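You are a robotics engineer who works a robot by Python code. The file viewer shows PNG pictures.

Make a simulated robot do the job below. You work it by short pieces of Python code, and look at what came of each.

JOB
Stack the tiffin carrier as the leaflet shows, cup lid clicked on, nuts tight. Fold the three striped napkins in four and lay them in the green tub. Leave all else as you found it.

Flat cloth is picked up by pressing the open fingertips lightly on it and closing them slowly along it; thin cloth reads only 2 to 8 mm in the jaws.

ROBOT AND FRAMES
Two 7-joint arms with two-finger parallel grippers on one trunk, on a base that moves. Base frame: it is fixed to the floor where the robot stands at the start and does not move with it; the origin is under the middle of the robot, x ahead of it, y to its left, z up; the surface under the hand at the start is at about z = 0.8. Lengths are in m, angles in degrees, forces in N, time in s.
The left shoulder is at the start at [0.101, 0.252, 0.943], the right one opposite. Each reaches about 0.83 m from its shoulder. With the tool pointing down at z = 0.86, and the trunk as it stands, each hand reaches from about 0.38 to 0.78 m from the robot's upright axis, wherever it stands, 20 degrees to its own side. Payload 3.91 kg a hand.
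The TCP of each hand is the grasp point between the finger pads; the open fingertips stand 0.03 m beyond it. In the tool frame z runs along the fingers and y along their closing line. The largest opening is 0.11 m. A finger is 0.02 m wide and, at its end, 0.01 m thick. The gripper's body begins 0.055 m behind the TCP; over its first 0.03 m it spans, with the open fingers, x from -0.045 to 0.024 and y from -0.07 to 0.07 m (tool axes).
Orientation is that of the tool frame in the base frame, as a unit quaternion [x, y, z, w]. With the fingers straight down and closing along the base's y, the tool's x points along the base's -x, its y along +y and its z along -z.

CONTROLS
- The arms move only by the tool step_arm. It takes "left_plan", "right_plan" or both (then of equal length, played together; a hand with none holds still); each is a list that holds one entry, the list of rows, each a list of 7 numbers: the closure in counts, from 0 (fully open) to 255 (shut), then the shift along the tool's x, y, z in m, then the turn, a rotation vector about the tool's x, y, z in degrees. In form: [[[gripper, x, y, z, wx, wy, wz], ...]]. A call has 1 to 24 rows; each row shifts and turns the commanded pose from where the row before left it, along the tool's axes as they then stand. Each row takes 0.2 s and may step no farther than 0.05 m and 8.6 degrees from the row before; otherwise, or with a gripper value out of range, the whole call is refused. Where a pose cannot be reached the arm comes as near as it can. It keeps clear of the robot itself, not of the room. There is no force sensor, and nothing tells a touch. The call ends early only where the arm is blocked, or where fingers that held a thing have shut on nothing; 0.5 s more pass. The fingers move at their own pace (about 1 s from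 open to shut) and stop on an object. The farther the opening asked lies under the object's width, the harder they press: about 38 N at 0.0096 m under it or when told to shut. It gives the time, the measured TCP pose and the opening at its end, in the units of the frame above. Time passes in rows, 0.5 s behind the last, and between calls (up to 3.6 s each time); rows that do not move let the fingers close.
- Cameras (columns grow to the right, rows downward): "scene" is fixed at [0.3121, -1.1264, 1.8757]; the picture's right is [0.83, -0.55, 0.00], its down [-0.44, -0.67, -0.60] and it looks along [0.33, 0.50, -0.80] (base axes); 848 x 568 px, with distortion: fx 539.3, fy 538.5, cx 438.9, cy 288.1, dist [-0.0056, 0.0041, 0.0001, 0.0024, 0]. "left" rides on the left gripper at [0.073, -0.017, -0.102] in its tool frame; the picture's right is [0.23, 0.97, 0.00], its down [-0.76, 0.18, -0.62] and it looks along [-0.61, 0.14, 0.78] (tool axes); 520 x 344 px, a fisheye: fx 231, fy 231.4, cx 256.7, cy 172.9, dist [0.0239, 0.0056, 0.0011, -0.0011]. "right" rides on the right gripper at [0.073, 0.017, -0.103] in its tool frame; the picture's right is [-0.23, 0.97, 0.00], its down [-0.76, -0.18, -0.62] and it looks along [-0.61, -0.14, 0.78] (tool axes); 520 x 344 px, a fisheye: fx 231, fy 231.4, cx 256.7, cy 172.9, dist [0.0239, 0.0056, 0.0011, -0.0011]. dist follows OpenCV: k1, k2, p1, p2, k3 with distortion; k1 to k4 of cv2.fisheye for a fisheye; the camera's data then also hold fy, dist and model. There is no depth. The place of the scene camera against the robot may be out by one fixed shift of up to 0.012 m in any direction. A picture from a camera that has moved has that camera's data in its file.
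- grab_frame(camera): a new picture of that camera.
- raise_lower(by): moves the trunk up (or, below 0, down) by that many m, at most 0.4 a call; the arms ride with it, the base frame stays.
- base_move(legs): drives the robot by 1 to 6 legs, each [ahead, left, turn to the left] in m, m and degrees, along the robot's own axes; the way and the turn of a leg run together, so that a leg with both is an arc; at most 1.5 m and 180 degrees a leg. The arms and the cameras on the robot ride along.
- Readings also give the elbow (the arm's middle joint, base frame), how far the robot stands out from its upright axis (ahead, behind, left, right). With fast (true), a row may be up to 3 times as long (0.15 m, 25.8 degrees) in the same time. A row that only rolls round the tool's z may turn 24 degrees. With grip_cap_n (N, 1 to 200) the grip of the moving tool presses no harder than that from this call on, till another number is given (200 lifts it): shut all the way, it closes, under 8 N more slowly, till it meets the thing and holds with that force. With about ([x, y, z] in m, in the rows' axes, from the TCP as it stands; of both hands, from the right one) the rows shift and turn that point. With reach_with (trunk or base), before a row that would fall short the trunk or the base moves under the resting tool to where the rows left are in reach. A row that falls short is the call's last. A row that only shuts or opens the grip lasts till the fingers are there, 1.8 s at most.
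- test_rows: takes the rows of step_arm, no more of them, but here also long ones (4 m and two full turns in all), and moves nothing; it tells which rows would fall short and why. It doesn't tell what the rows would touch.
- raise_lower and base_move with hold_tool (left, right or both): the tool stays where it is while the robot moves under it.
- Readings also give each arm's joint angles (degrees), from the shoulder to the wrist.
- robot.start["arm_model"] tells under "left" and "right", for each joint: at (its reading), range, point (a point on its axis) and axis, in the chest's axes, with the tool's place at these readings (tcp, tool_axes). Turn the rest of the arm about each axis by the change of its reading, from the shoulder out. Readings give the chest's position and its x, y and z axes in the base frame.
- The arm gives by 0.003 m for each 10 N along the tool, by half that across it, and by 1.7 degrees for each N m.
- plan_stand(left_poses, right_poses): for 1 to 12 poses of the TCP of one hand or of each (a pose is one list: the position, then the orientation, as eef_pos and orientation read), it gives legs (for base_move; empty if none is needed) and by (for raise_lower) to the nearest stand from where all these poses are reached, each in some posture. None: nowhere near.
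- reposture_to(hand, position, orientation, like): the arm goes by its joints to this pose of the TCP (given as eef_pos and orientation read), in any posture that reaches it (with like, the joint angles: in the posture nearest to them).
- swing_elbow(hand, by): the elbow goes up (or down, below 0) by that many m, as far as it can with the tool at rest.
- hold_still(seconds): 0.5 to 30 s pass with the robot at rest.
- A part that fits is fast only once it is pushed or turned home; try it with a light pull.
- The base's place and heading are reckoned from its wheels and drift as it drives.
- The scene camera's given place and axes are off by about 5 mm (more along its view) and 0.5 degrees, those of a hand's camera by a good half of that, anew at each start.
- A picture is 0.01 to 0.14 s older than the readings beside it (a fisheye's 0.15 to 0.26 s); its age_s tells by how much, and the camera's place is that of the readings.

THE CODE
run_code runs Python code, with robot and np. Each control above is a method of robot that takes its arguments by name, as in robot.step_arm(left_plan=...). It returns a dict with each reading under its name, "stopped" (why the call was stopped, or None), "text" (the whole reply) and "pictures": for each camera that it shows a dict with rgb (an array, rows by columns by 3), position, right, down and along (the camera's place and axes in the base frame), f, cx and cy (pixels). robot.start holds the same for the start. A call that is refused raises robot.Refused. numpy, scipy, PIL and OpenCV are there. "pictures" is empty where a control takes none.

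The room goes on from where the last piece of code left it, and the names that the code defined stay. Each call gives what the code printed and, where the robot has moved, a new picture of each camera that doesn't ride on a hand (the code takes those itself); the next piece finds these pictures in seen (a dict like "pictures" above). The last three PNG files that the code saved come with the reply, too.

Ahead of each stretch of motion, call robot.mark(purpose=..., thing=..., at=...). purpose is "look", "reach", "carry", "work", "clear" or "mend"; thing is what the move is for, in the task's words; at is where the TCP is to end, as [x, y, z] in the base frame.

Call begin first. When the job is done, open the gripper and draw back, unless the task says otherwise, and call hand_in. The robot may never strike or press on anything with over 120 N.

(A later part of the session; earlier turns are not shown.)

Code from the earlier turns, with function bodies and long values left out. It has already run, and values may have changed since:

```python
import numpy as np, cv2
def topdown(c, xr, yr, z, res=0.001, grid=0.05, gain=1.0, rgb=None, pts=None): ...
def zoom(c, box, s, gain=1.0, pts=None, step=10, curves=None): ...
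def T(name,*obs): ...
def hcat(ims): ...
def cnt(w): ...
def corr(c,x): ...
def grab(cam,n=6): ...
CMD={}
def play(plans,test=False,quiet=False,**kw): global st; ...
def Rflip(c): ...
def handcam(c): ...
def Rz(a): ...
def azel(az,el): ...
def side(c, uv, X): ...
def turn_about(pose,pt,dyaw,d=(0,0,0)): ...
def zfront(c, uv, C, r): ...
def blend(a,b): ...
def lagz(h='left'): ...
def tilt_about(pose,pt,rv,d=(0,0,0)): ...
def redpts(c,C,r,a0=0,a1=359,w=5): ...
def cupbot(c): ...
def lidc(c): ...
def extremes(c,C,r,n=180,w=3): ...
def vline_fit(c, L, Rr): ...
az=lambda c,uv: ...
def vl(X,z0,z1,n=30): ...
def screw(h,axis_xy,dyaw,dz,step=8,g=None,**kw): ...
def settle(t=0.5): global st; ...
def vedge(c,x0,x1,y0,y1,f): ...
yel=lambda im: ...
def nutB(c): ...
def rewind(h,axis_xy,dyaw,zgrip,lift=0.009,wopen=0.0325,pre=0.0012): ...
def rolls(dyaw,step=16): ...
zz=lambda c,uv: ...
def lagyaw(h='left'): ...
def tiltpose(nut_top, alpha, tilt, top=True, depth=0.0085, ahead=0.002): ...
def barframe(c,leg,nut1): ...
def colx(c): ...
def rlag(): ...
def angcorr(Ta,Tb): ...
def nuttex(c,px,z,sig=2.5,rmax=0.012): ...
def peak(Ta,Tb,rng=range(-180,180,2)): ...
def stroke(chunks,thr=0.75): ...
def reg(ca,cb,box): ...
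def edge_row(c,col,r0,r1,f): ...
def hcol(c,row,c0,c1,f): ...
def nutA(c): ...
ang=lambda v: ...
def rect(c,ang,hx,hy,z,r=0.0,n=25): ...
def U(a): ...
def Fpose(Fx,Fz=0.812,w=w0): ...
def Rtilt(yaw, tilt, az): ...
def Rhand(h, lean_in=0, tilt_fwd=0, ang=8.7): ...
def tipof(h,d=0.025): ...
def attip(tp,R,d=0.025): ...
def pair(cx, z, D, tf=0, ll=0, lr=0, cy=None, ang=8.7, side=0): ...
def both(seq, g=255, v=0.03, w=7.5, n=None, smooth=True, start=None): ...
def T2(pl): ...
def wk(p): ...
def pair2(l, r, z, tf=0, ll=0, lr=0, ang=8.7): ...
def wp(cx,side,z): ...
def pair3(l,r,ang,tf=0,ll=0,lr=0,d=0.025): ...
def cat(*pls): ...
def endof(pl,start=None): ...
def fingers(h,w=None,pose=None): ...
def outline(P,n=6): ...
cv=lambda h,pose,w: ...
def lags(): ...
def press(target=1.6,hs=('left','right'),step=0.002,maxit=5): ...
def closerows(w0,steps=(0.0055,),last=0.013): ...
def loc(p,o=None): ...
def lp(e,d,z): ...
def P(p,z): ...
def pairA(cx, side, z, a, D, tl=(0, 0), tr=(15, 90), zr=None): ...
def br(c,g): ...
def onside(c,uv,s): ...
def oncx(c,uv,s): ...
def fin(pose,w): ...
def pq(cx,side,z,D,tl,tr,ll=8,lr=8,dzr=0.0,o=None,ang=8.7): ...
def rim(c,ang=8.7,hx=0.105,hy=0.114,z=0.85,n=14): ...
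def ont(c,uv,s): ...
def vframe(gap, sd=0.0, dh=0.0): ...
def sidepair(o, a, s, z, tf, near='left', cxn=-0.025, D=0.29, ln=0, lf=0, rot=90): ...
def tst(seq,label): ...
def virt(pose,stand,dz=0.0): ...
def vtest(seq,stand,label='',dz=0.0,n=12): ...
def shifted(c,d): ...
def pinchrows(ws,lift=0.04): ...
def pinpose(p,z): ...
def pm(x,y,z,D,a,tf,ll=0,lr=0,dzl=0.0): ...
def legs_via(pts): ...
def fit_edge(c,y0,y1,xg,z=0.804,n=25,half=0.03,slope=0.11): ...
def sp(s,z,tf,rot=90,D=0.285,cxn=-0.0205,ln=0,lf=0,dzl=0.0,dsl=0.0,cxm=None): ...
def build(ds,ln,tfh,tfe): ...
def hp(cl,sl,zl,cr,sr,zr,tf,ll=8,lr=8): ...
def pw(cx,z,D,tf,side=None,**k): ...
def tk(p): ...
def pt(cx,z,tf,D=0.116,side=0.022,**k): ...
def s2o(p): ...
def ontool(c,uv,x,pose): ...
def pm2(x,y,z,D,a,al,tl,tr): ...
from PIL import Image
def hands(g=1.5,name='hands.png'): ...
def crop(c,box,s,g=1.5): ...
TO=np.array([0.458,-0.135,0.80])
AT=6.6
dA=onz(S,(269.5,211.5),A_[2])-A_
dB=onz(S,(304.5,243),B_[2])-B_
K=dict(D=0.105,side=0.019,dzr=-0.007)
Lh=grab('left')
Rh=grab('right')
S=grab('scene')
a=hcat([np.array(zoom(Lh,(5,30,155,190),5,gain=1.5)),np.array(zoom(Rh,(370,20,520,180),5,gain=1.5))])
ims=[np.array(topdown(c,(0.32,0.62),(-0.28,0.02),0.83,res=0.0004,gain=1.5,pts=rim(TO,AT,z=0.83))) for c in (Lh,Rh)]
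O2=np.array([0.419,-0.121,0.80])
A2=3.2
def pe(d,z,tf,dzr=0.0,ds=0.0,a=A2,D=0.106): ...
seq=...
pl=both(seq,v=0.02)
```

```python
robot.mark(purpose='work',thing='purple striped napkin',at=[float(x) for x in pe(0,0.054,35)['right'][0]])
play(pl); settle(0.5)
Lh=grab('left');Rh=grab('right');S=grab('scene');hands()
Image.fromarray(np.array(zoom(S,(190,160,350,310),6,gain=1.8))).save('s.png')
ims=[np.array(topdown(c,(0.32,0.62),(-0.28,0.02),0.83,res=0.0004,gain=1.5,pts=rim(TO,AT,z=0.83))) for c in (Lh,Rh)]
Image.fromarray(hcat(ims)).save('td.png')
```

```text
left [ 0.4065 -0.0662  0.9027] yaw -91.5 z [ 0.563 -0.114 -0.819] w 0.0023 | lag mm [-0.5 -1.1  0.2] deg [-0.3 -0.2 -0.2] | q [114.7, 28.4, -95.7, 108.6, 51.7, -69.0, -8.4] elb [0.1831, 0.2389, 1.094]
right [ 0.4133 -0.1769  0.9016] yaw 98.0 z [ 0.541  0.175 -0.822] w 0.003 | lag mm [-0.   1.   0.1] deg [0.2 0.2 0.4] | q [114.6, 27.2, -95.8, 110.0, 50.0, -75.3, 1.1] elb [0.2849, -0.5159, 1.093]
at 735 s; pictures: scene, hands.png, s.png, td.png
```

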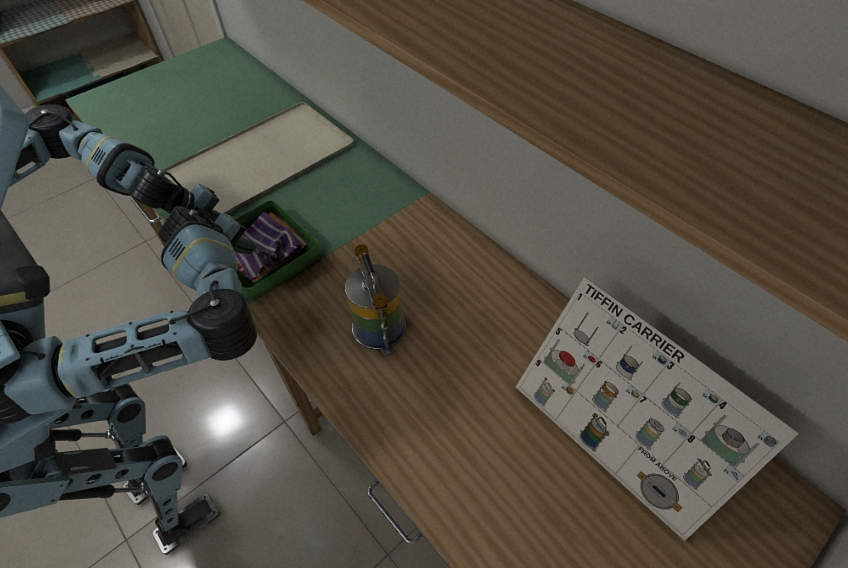

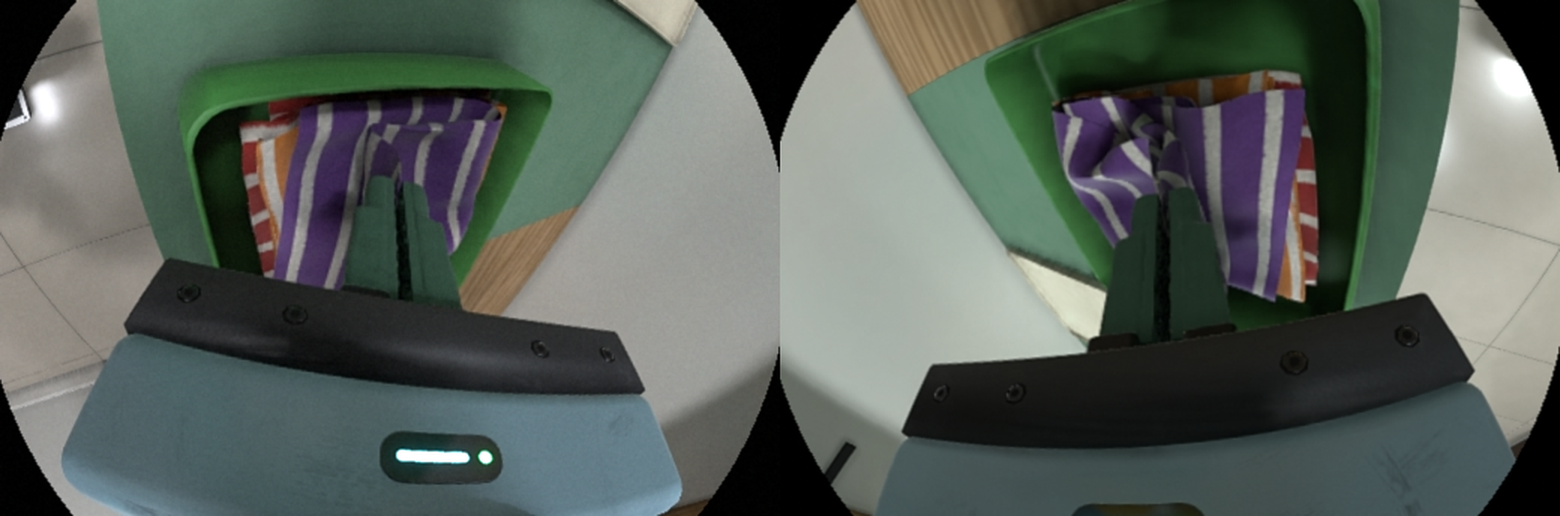

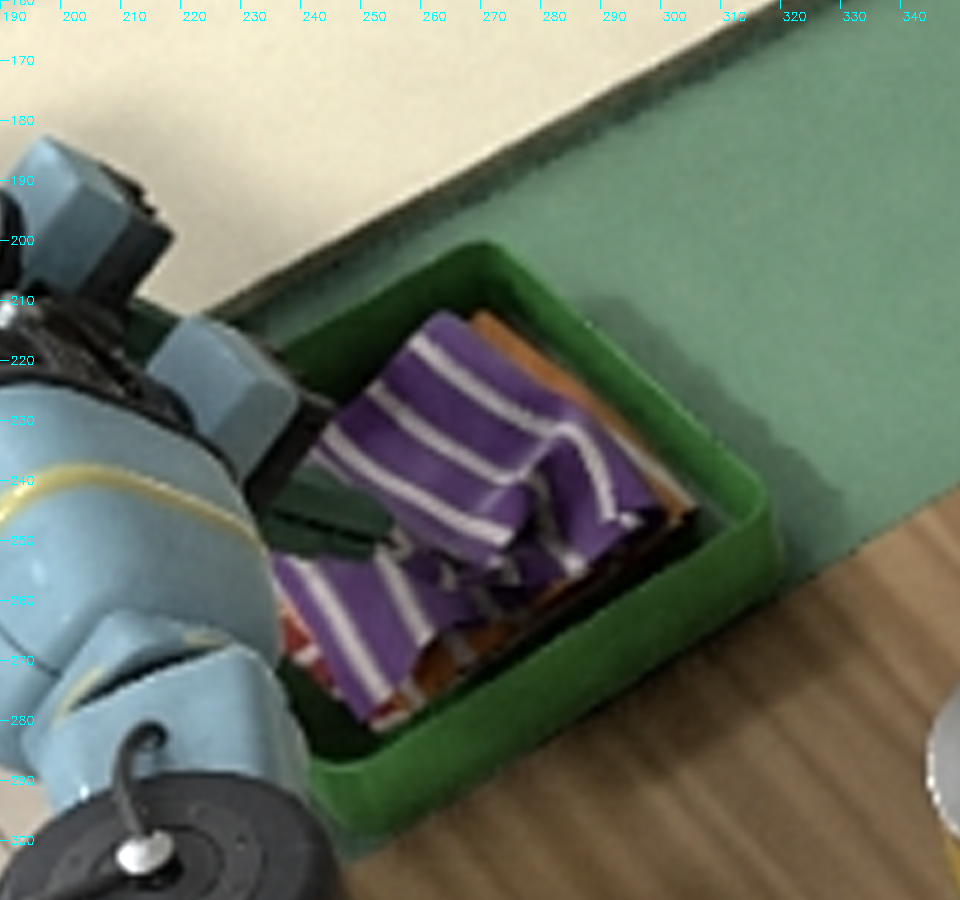

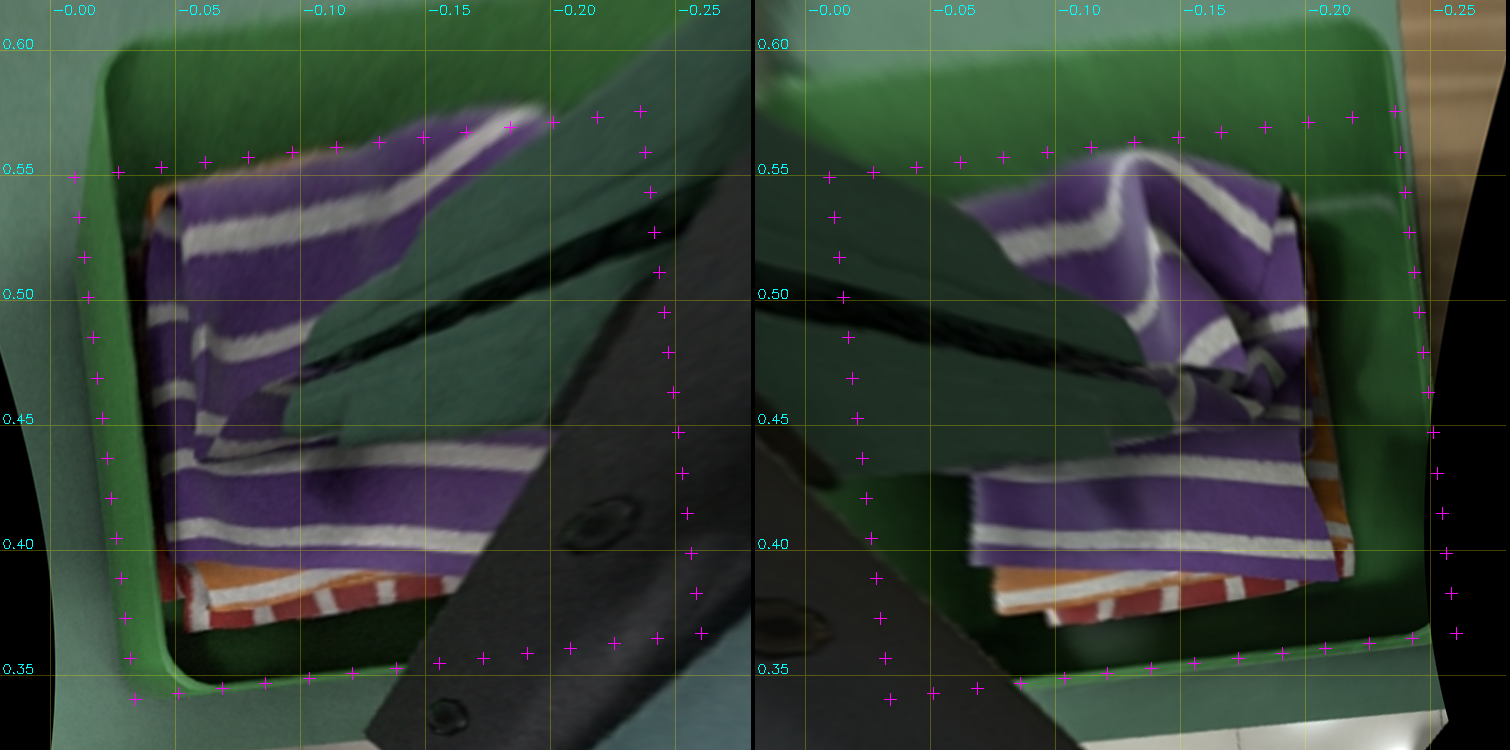

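```python
O2=np.array([0.399,-0.121,0.80]); A2=0.5
seq=[pe(0.010,0.068,35,a=1.8,D=0.110),pe(0.0,0.053,35,a=0.5,D=0.113)]
pl=both(seq,v=0.012)
robot.mark(purpose='work',thing='purple striped napkin',at=[float(x) for x in seq[-1]['right'][0]])
play(pl)
Lh=grab('left');Rh=grab('right');S=grab('scene');hands()
Image.fromarray(np.array(zoom(S,(190,160,350,310),6,gain=1.8))).save('s.png')
ims=[np.array(topdown(c,(0.32,0.62),(-0.28,0.02),0.833,res=0.0004,gain=1.5,pts=rim(TO,AT,z=0.833))) for c in (Lh,Rh)]
Image.fromarray(hcat(ims)).save('td.png')
```

```text
left [ 0.3837 -0.0647  0.874 ] yaw -94.7 z [ 0.567 -0.142 -0.811] w 0.0023 | lag mm [-0.6 -3.6  0.7] deg [-0.1  0.  -0.6] | q [111.4, 30.6, -97.9, 113.0, 45.7, -67.3, -7.1] elb [0.174, 0.2499, 1.0761]
right [ 0.3848 -0.178   0.8741] yaw 95.5 z [ 0.568  0.155 -0.809] w 0.003 | lag mm [-0.5  3.1  0.8] deg [ 0.5 -0.1  0.4] | q [111.8, 26.4, -98.8, 114.6, 43.3, -78.5, 10.0] elb [0.2839, -0.5121, 1.0772]
at 737 s; pictures: scene, hands.png, s.png, td.png
```

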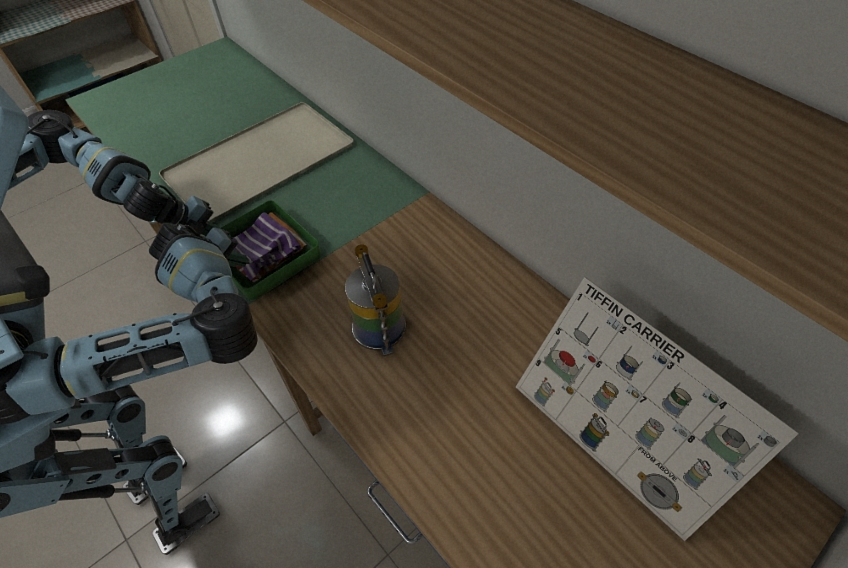

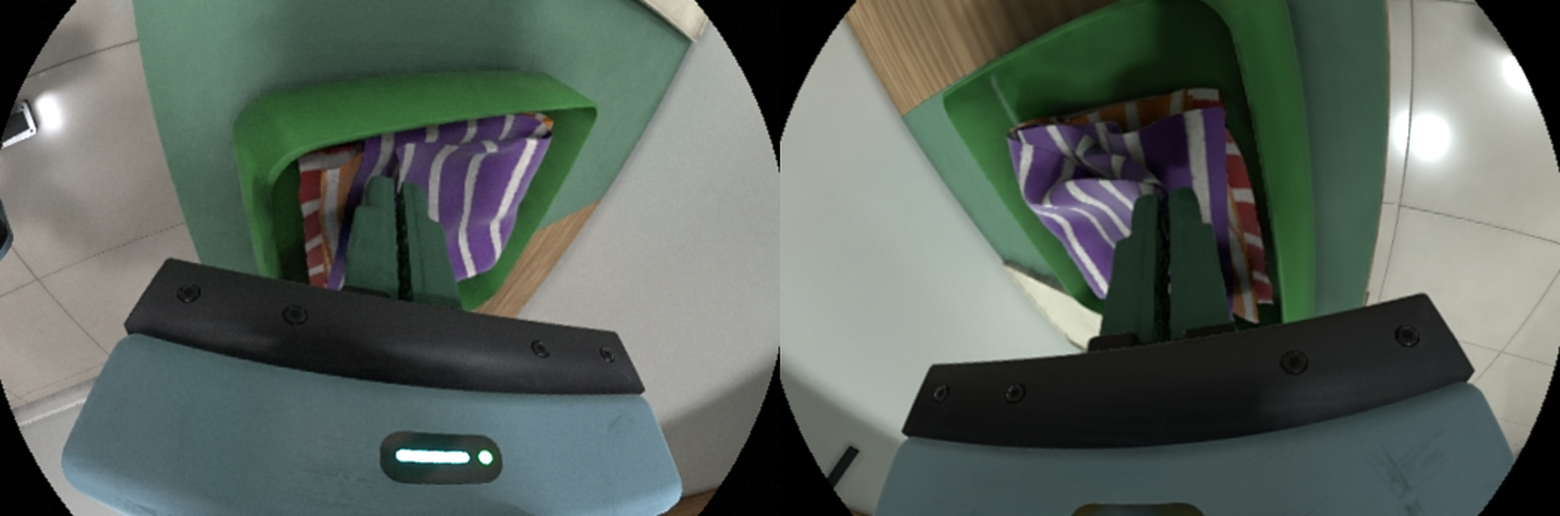

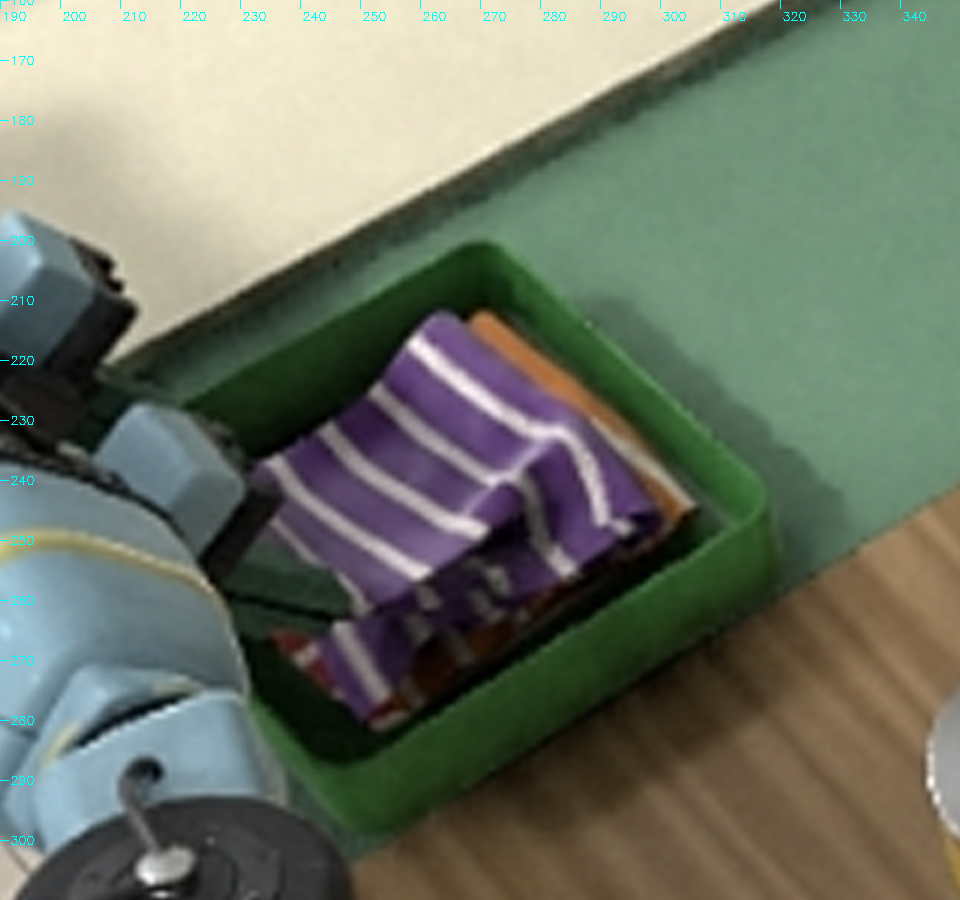

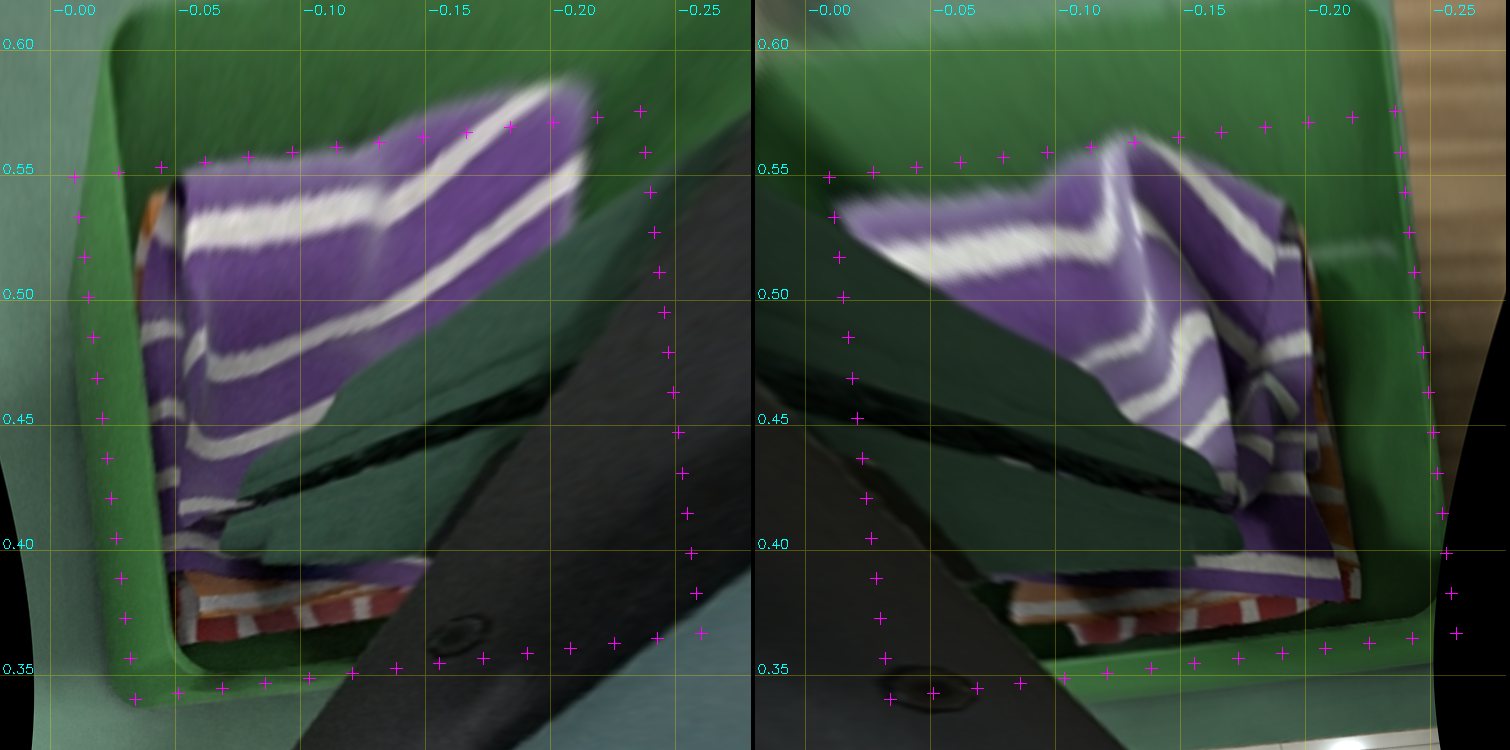

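```python
p0=pe(0.0,0.052,35,a=0.5,D=0.1065)
pl1=both([p0],smooth=False,n=2)
pl2=both([p0],smooth=False,n=3,start=p0,g=cnt(0.02))
sq=[pe(-0.018,0.084,35,a=0.5,D=0.110),pe(-0.012,0.145,30,a=1.5,D=0.125),pe(0.035,0.205,20,a=3,D=0.15)]
pl3=both(sq,v=0.022,start=p0,g=cnt(0.02))
plA={h:list(pl1[h])+list(pl2[h])+list(pl3[h]) for h in pl1}
print(len(plA['left']),T2(plA))
robot.mark(purpose='clear',thing='purple striped napkin',at=[float(x) for x in sq[-1]['right'][0]])
play(plA); settle(0.6)
Lh=grab('left');Rh=grab('right');S=grab('scene');hands()
Image.fromarray(np.array(zoom(S,(190,160,350,310),6,gain=1.8))).save('s.png')
ims=[np.array(topdown(c,(0.32,0.62),(-0.28,0.02),0.838,res=0.0004,gain=1.5,pts=rim(TO,AT,z=0.838))) for c in (Lh,Rh)]
Image.fromarray(hcat(ims)).save('td.png')
```

```text
16 rows: every row is in reach
16 True
left [ 0.4217 -0.0413  1.0293] yaw -89.9 z [ 0.345 -0.122 -0.931] w 0.0205 | lag mm [ 0.3 -0.1  1. ] deg [ 0.   0.  -0.2] | q [127.0, 27.5, -86.5, 95.2, 84.2, -80.6, -27.3] elb [0.182, 0.2338, 1.166]
right [ 0.4289 -0.1977  1.0291] yaw 95.7 z [ 0.328  0.157 -0.932] w 0.0198 | lag mm [-0.7  0.3  0.8] deg [ 0.   0.2 -0. ] | q [124.7, 27.9, -83.2, 99.0, 80.0, -86.0, -15.5] elb [0.2819, -0.52, 1.1558]
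at 741 s; pictures: scene, hands.png, s.png, td.png
```

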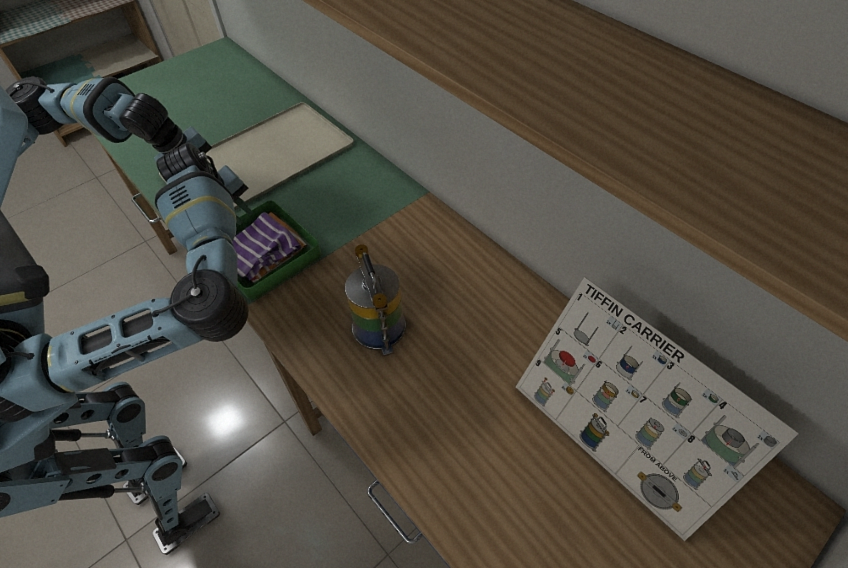

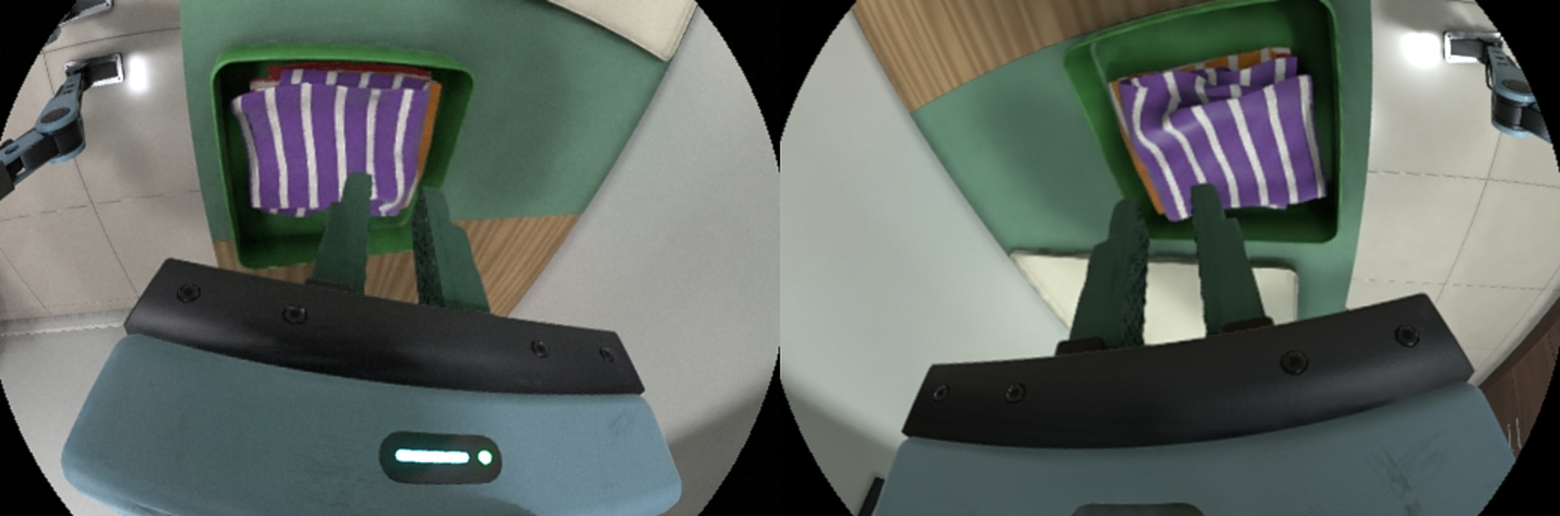

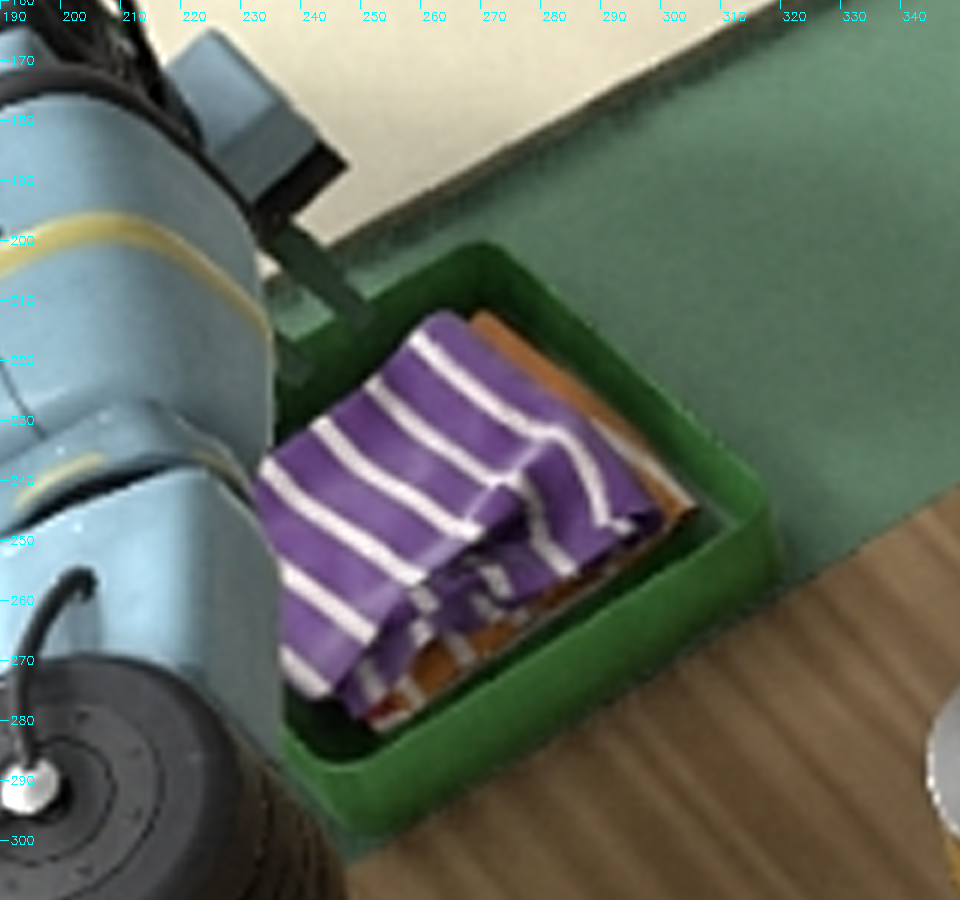

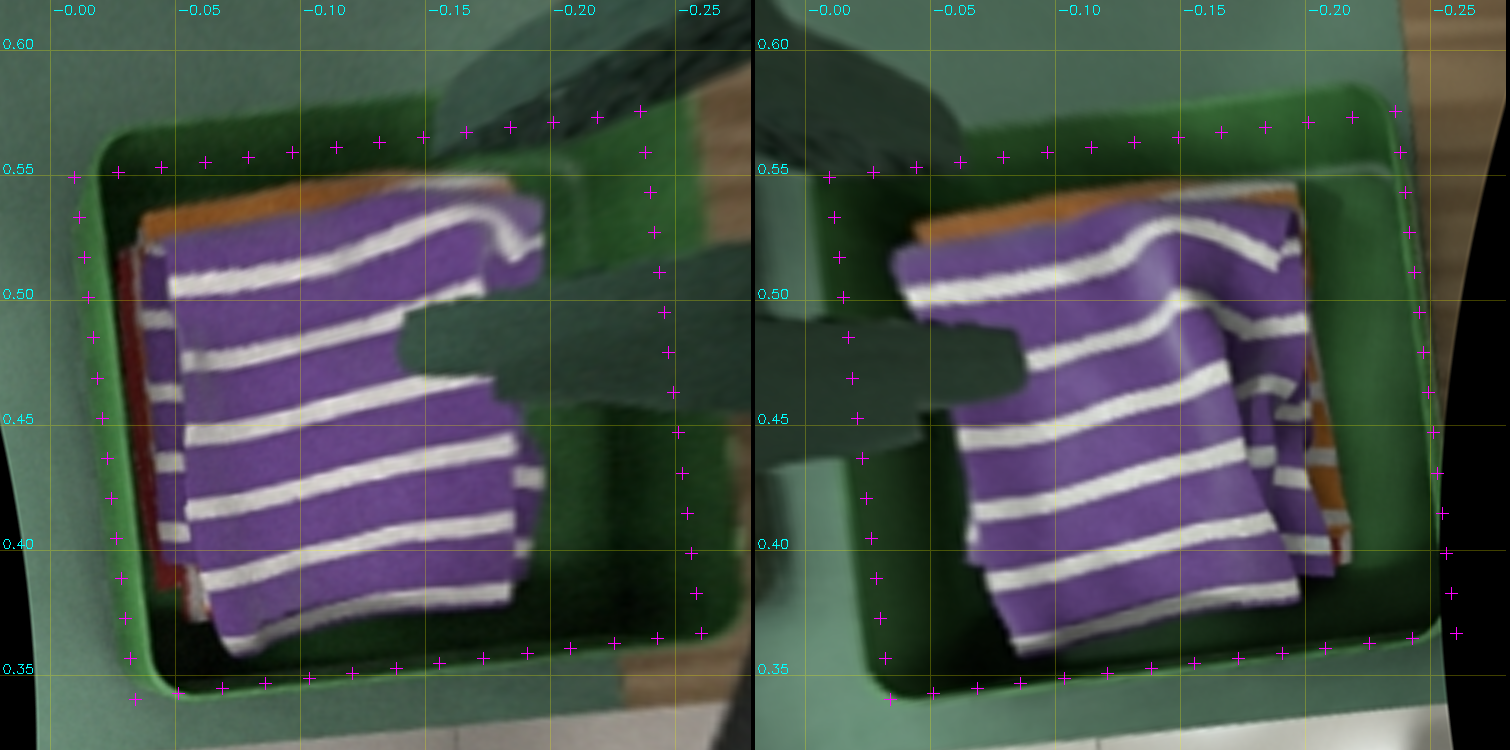

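```python
Lh=grab('left',12);Rh=grab('right',12);S=grab('scene',12)
Image.fromarray(np.array(zoom(Rh,(210,20,375,160),8,gain=1.9))).save('r.png')
Image.fromarray(np.array(zoom(Lh,(140,30,305,160),8,gain=1.7))).save('l.png')
Image.fromarray(np.array(zoom(S,(225,200,325,295),11,gain=2.3))).save('s.png')
```

```text
at 741 s; pictures: r.png, l.png, s.png
```

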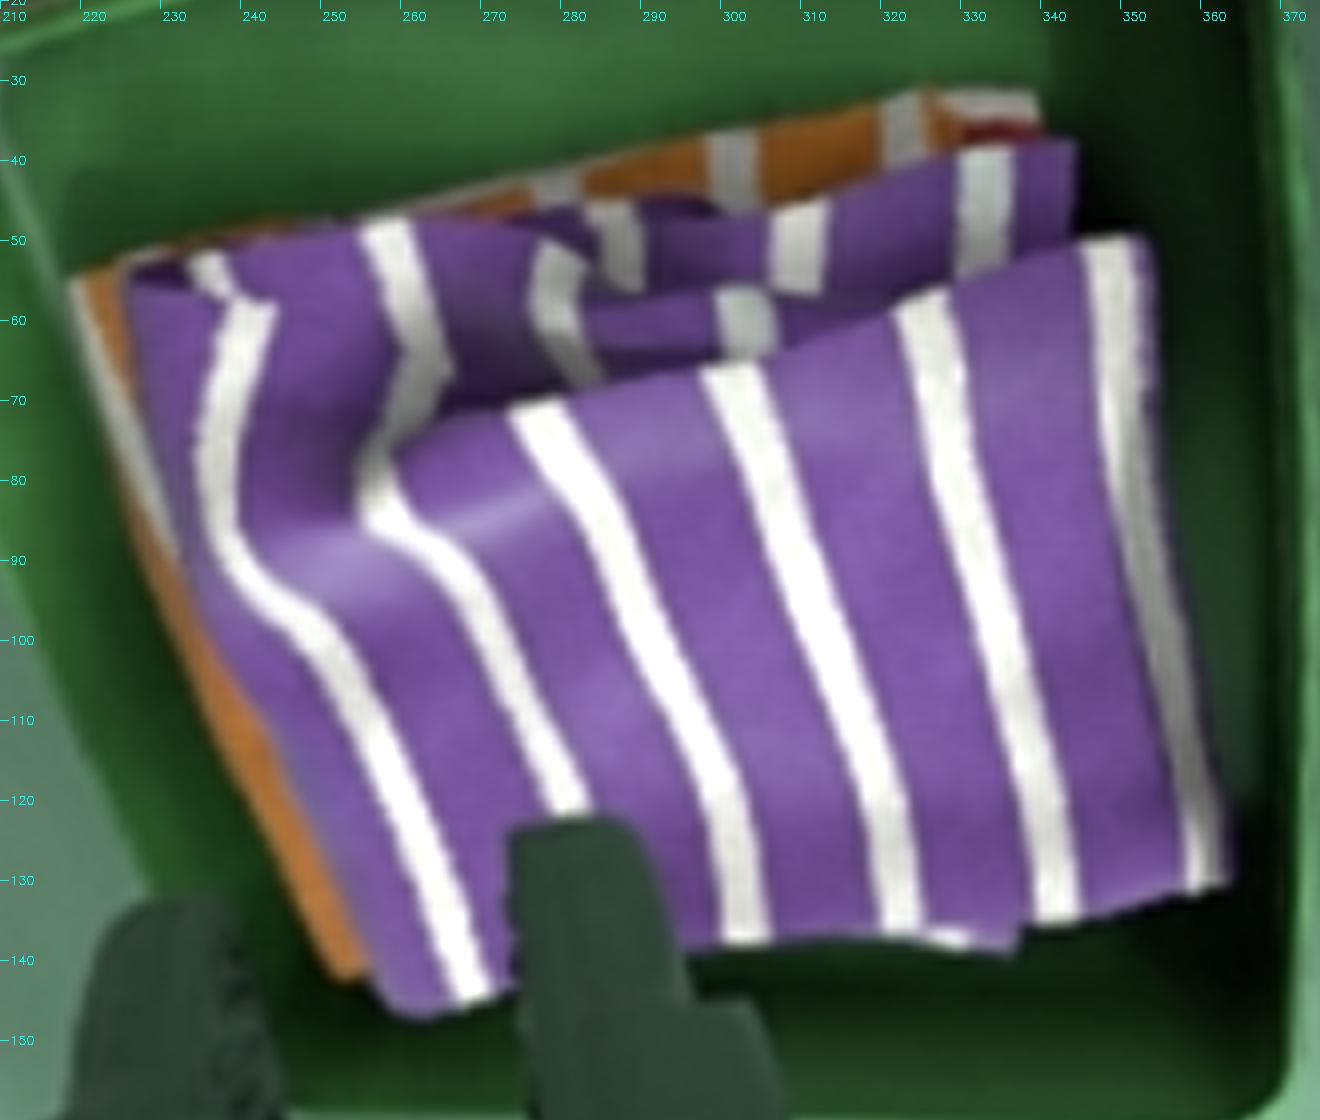

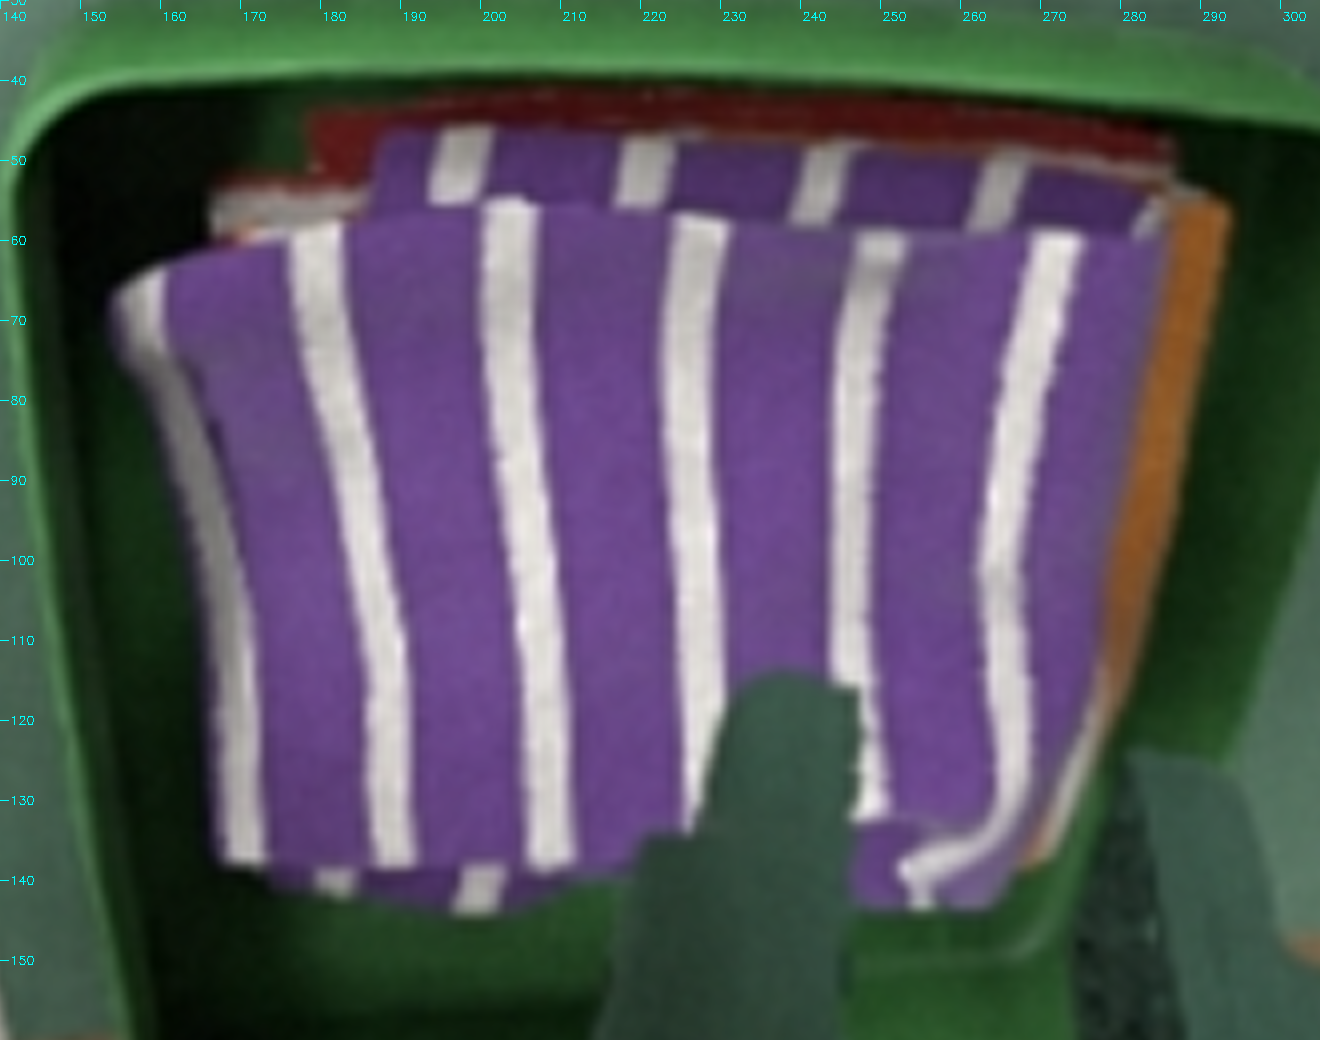

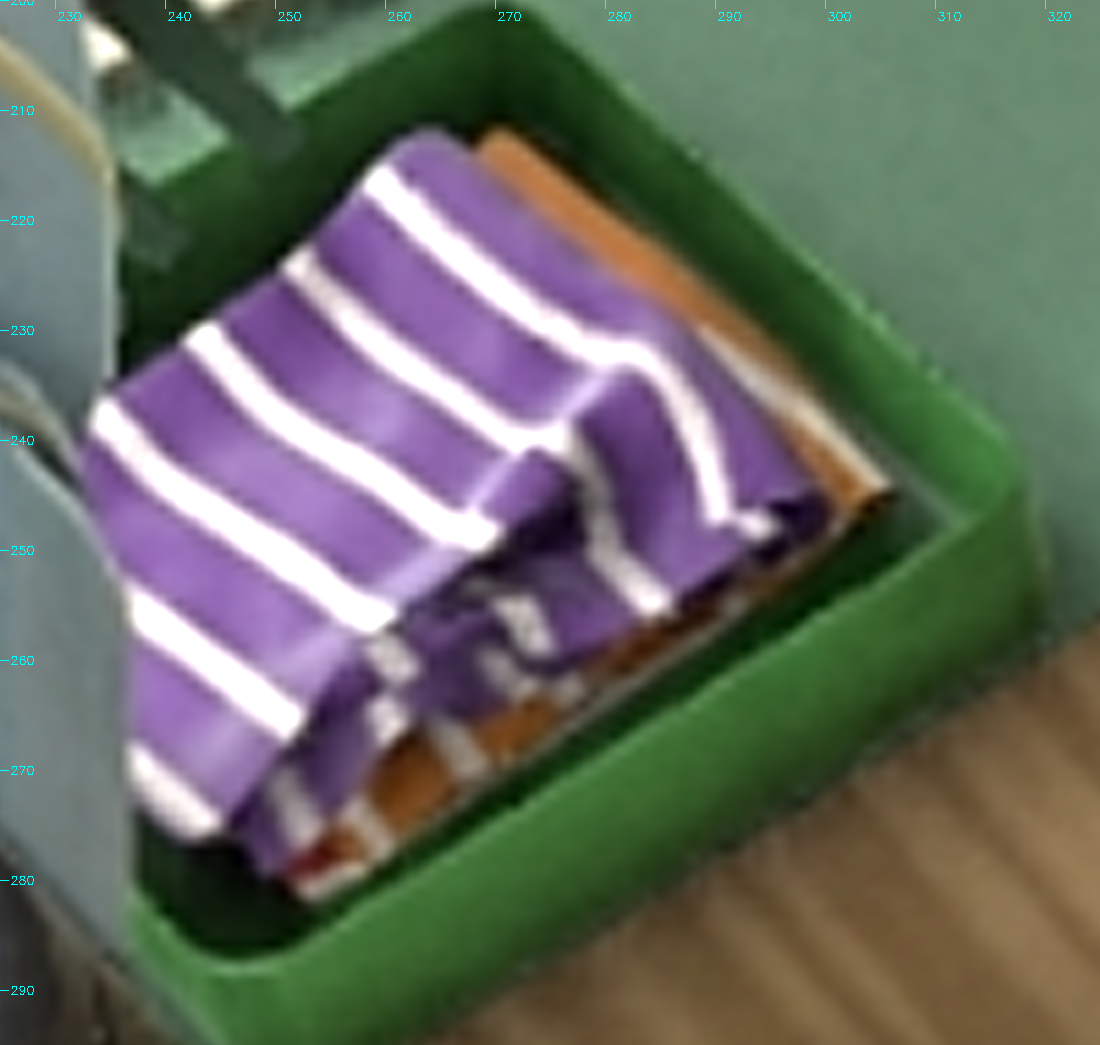

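```python
S2=dict(S); S2['position']=np.array(S['position'])-(dA+dB)/2
P1=T('top left corner',(Lh,(156,66)),(Rh,(361,130.5)))
P2=T('top right end s1',(Lh,(170,138)),(Rh,(349,50)))
P3=T('s2 left',(Lh,(179,58.5)),(Rh,(342,135)))
P4=T('s2 right',(Lh,(189,138)),(Rh,(325,57)))
P5=T('s3 left',(Lh,(203.5,55.5)),(Rh,(322.5,136)))
P6=T('s3 right',(Lh,(208.5,138)),(Rh,(301,65.5)))
P7=T('s6 left',(Lh,(272,59)),(Rh,(268.5,144.5)))
P8=T('hem left',(Lh,(187.5,47)),(Rh,(337,139.5)))
P9=T('hem right',(Lh,(174,140)),(Rh,(344,37.5)))
P10=T('s6 right',(Lh,(253,139)),(Rh,(241.5,58)))
P11=T('s3 flap',(S2,(261,261)),(Rh,(303,57)))
P12=T('s4 flap',(S2,(274,259)),(Rh,(281,51)))
P13=T('s5 flap',(S2,(285,255)),(Rh,(258,47.5)))
P14=T('s3 ridge',(S2,(260,256)),(Rh,(301,65.5)))
P15=T('s4 ridge',(S2,(269,249)),(Rh,(277,70)))
P16=T('s1 ridge',(S2,(244,275.5)),(Rh,(349,50)))
for i,p in enumerate([P1,P2,P3,P4,P5,P6,P7,P8,P9,P10]): print(i+1,tk(p))
print(np.linalg.norm(P1-P2),np.linalg.norm(P3-P4),np.linalg.norm(P5-P6),np.linalg.norm(P8-P9),np.linalg.norm(P1-P8),np.linalg.norm(P2-P9))
```

```text
top left corner [ 0.36   -0.0763  0.8272] [array([ 0.2, -0. ]), array([0.1, 0. ])]
top right end s1 [ 0.3837 -0.1934  0.8269] [array([ 0.3, -0. ]), array([ 0.4, -0. ])]
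s2 left [ 0.3874 -0.0649  0.8277] [array([-0.1, -0. ]), array([-0.1, -0. ])]
s2 right [ 0.4119 -0.1865  0.836 ] [array([0., 0.]), array([ 0., -0.])]
s3 left [ 0.4171 -0.0589  0.8271] [array([-0.3, -0. ]), array([-0.3,  0. ])]
s3 right [ 0.4396 -0.1789  0.8455] [array([-0.2, -0. ]), array([-0.2,  0. ])]
s6 left [ 0.501  -0.0458  0.8431] [array([-0.7, -0.2]), array([-0.6,  0.2])]
hem left [ 0.3955 -0.0509  0.8226] [array([-0.9, -0. ]), array([-0.7,  0. ])]
hem right [ 0.3902 -0.2057  0.8173] [array([-0.2,  0. ]), array([-0.2,  0. ])]
s6 right [ 0.5171 -0.1879  0.8365] [array([-0.5, -0.1]), array([-0.6,  0.2])]
s3 flap [ 0.4399 -0.1849  0.8338] [array([-0.5,  0.4]), array([-1.3,  0.3])]
s4 flap [ 0.4699 -0.1893  0.8244] [array([-0.8,  0.9]), array([-2.3,  0.8])]
s5 flap [ 0.4981 -0.1963  0.8279] [array([-0.7,  1.1]), array([-2.3,  1.3])]
s3 ridge [ 0.4423 -0.1774  0.8434] [array([-0.8,  0.6]), array([-2. ,  0.5])]
s4 ridge [ 0.4702 -0.1736  0.8488] [array([-0.5,  0.7]), array([-1.5,  0.7])]
s1 ridge [ 0.3865 -0.191   0.8188] [array([-1.1,  0.3]), array([-2.1, -0.4])]
1 [-0.0906  0.0696  0.0272]
2 [-0.0805 -0.0494  0.0269]
3 [-0.0621  0.0777  0.0277]
4 [-0.0517 -0.0459  0.036 ]
5 [-0.0319  0.0803  0.0271]
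6 [-0.0233 -0.0415  0.0455]
7 [0.053  0.0837 0.0431]
8 [-0.0525  0.0908  0.0226]
9 [-0.0755 -0.0625  0.0173]
10 [ 0.0526 -0.0594  0.0365]
0.11944202491779055 0.12430254381914858 0.12348941242755698 0.15502666532581386 0.04390699619370484 0.016936143753971733
at 741 s; pictures: none, as the robot has not moved
```

```python
def lp(x,y,z,a,tf=11,ln=6): return attip(np.array([x,y,z]),Rhand('left',ln,tf,a))
def one(h,poses,g,v=0.025,n=None,smooth=True,start=None,w=7.5):
    s0=start or CMD[h]
    o='right' if h=='left' else 'left'
    pl=both([{h:p,o:CMD[o]} for p in poses],g=g,v=v,n=n,smooth=smooth,start={h:s0,o:CMD[o]},w=w)
    return {h:pl[h]}
ps=[lp(0.459,-0.066,0.90,10,13),lp(0.461,-0.068,0.850,12)]
a1=one('left',ps,cnt(0.02),v=0.028)
p_dn=lp(0.461,-0.068,0.8305,12)
a2=one('left',[p_dn],cnt(0.02),v=0.007,start=ps[-1],smooth=False)
pl={'left':list(a1['left'])+list(a2['left'])}
print(len(pl['left']),T2(pl))
robot.mark(purpose='mend',thing='purple striped napkin',at=[float(x) for x in p_dn[0]])
play(pl)
Lh=grab('left');Rh=grab('right');S=grab('scene');hands()
Image.fromarray(np.array(zoom(Rh,(210,20,375,160),7,gain=1.9))).save('r.png')
```

```text
11 rows: every row is in reach
11 True
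left [ 0.4566 -0.0665  0.8549] yaw -79.1 z [ 0.209 -0.065 -0.976] w 0.0205 | lag mm [ 0.8 -0.1 -0. ] deg [-0.2 -0.1  0.1] | q [112.0, 16.1, -93.6, 76.6, 77.5, -73.1, -23.5] elb [0.2109, 0.1728, 1.0791]
at 744 s; pictures: scene, hands.png, r.png
```

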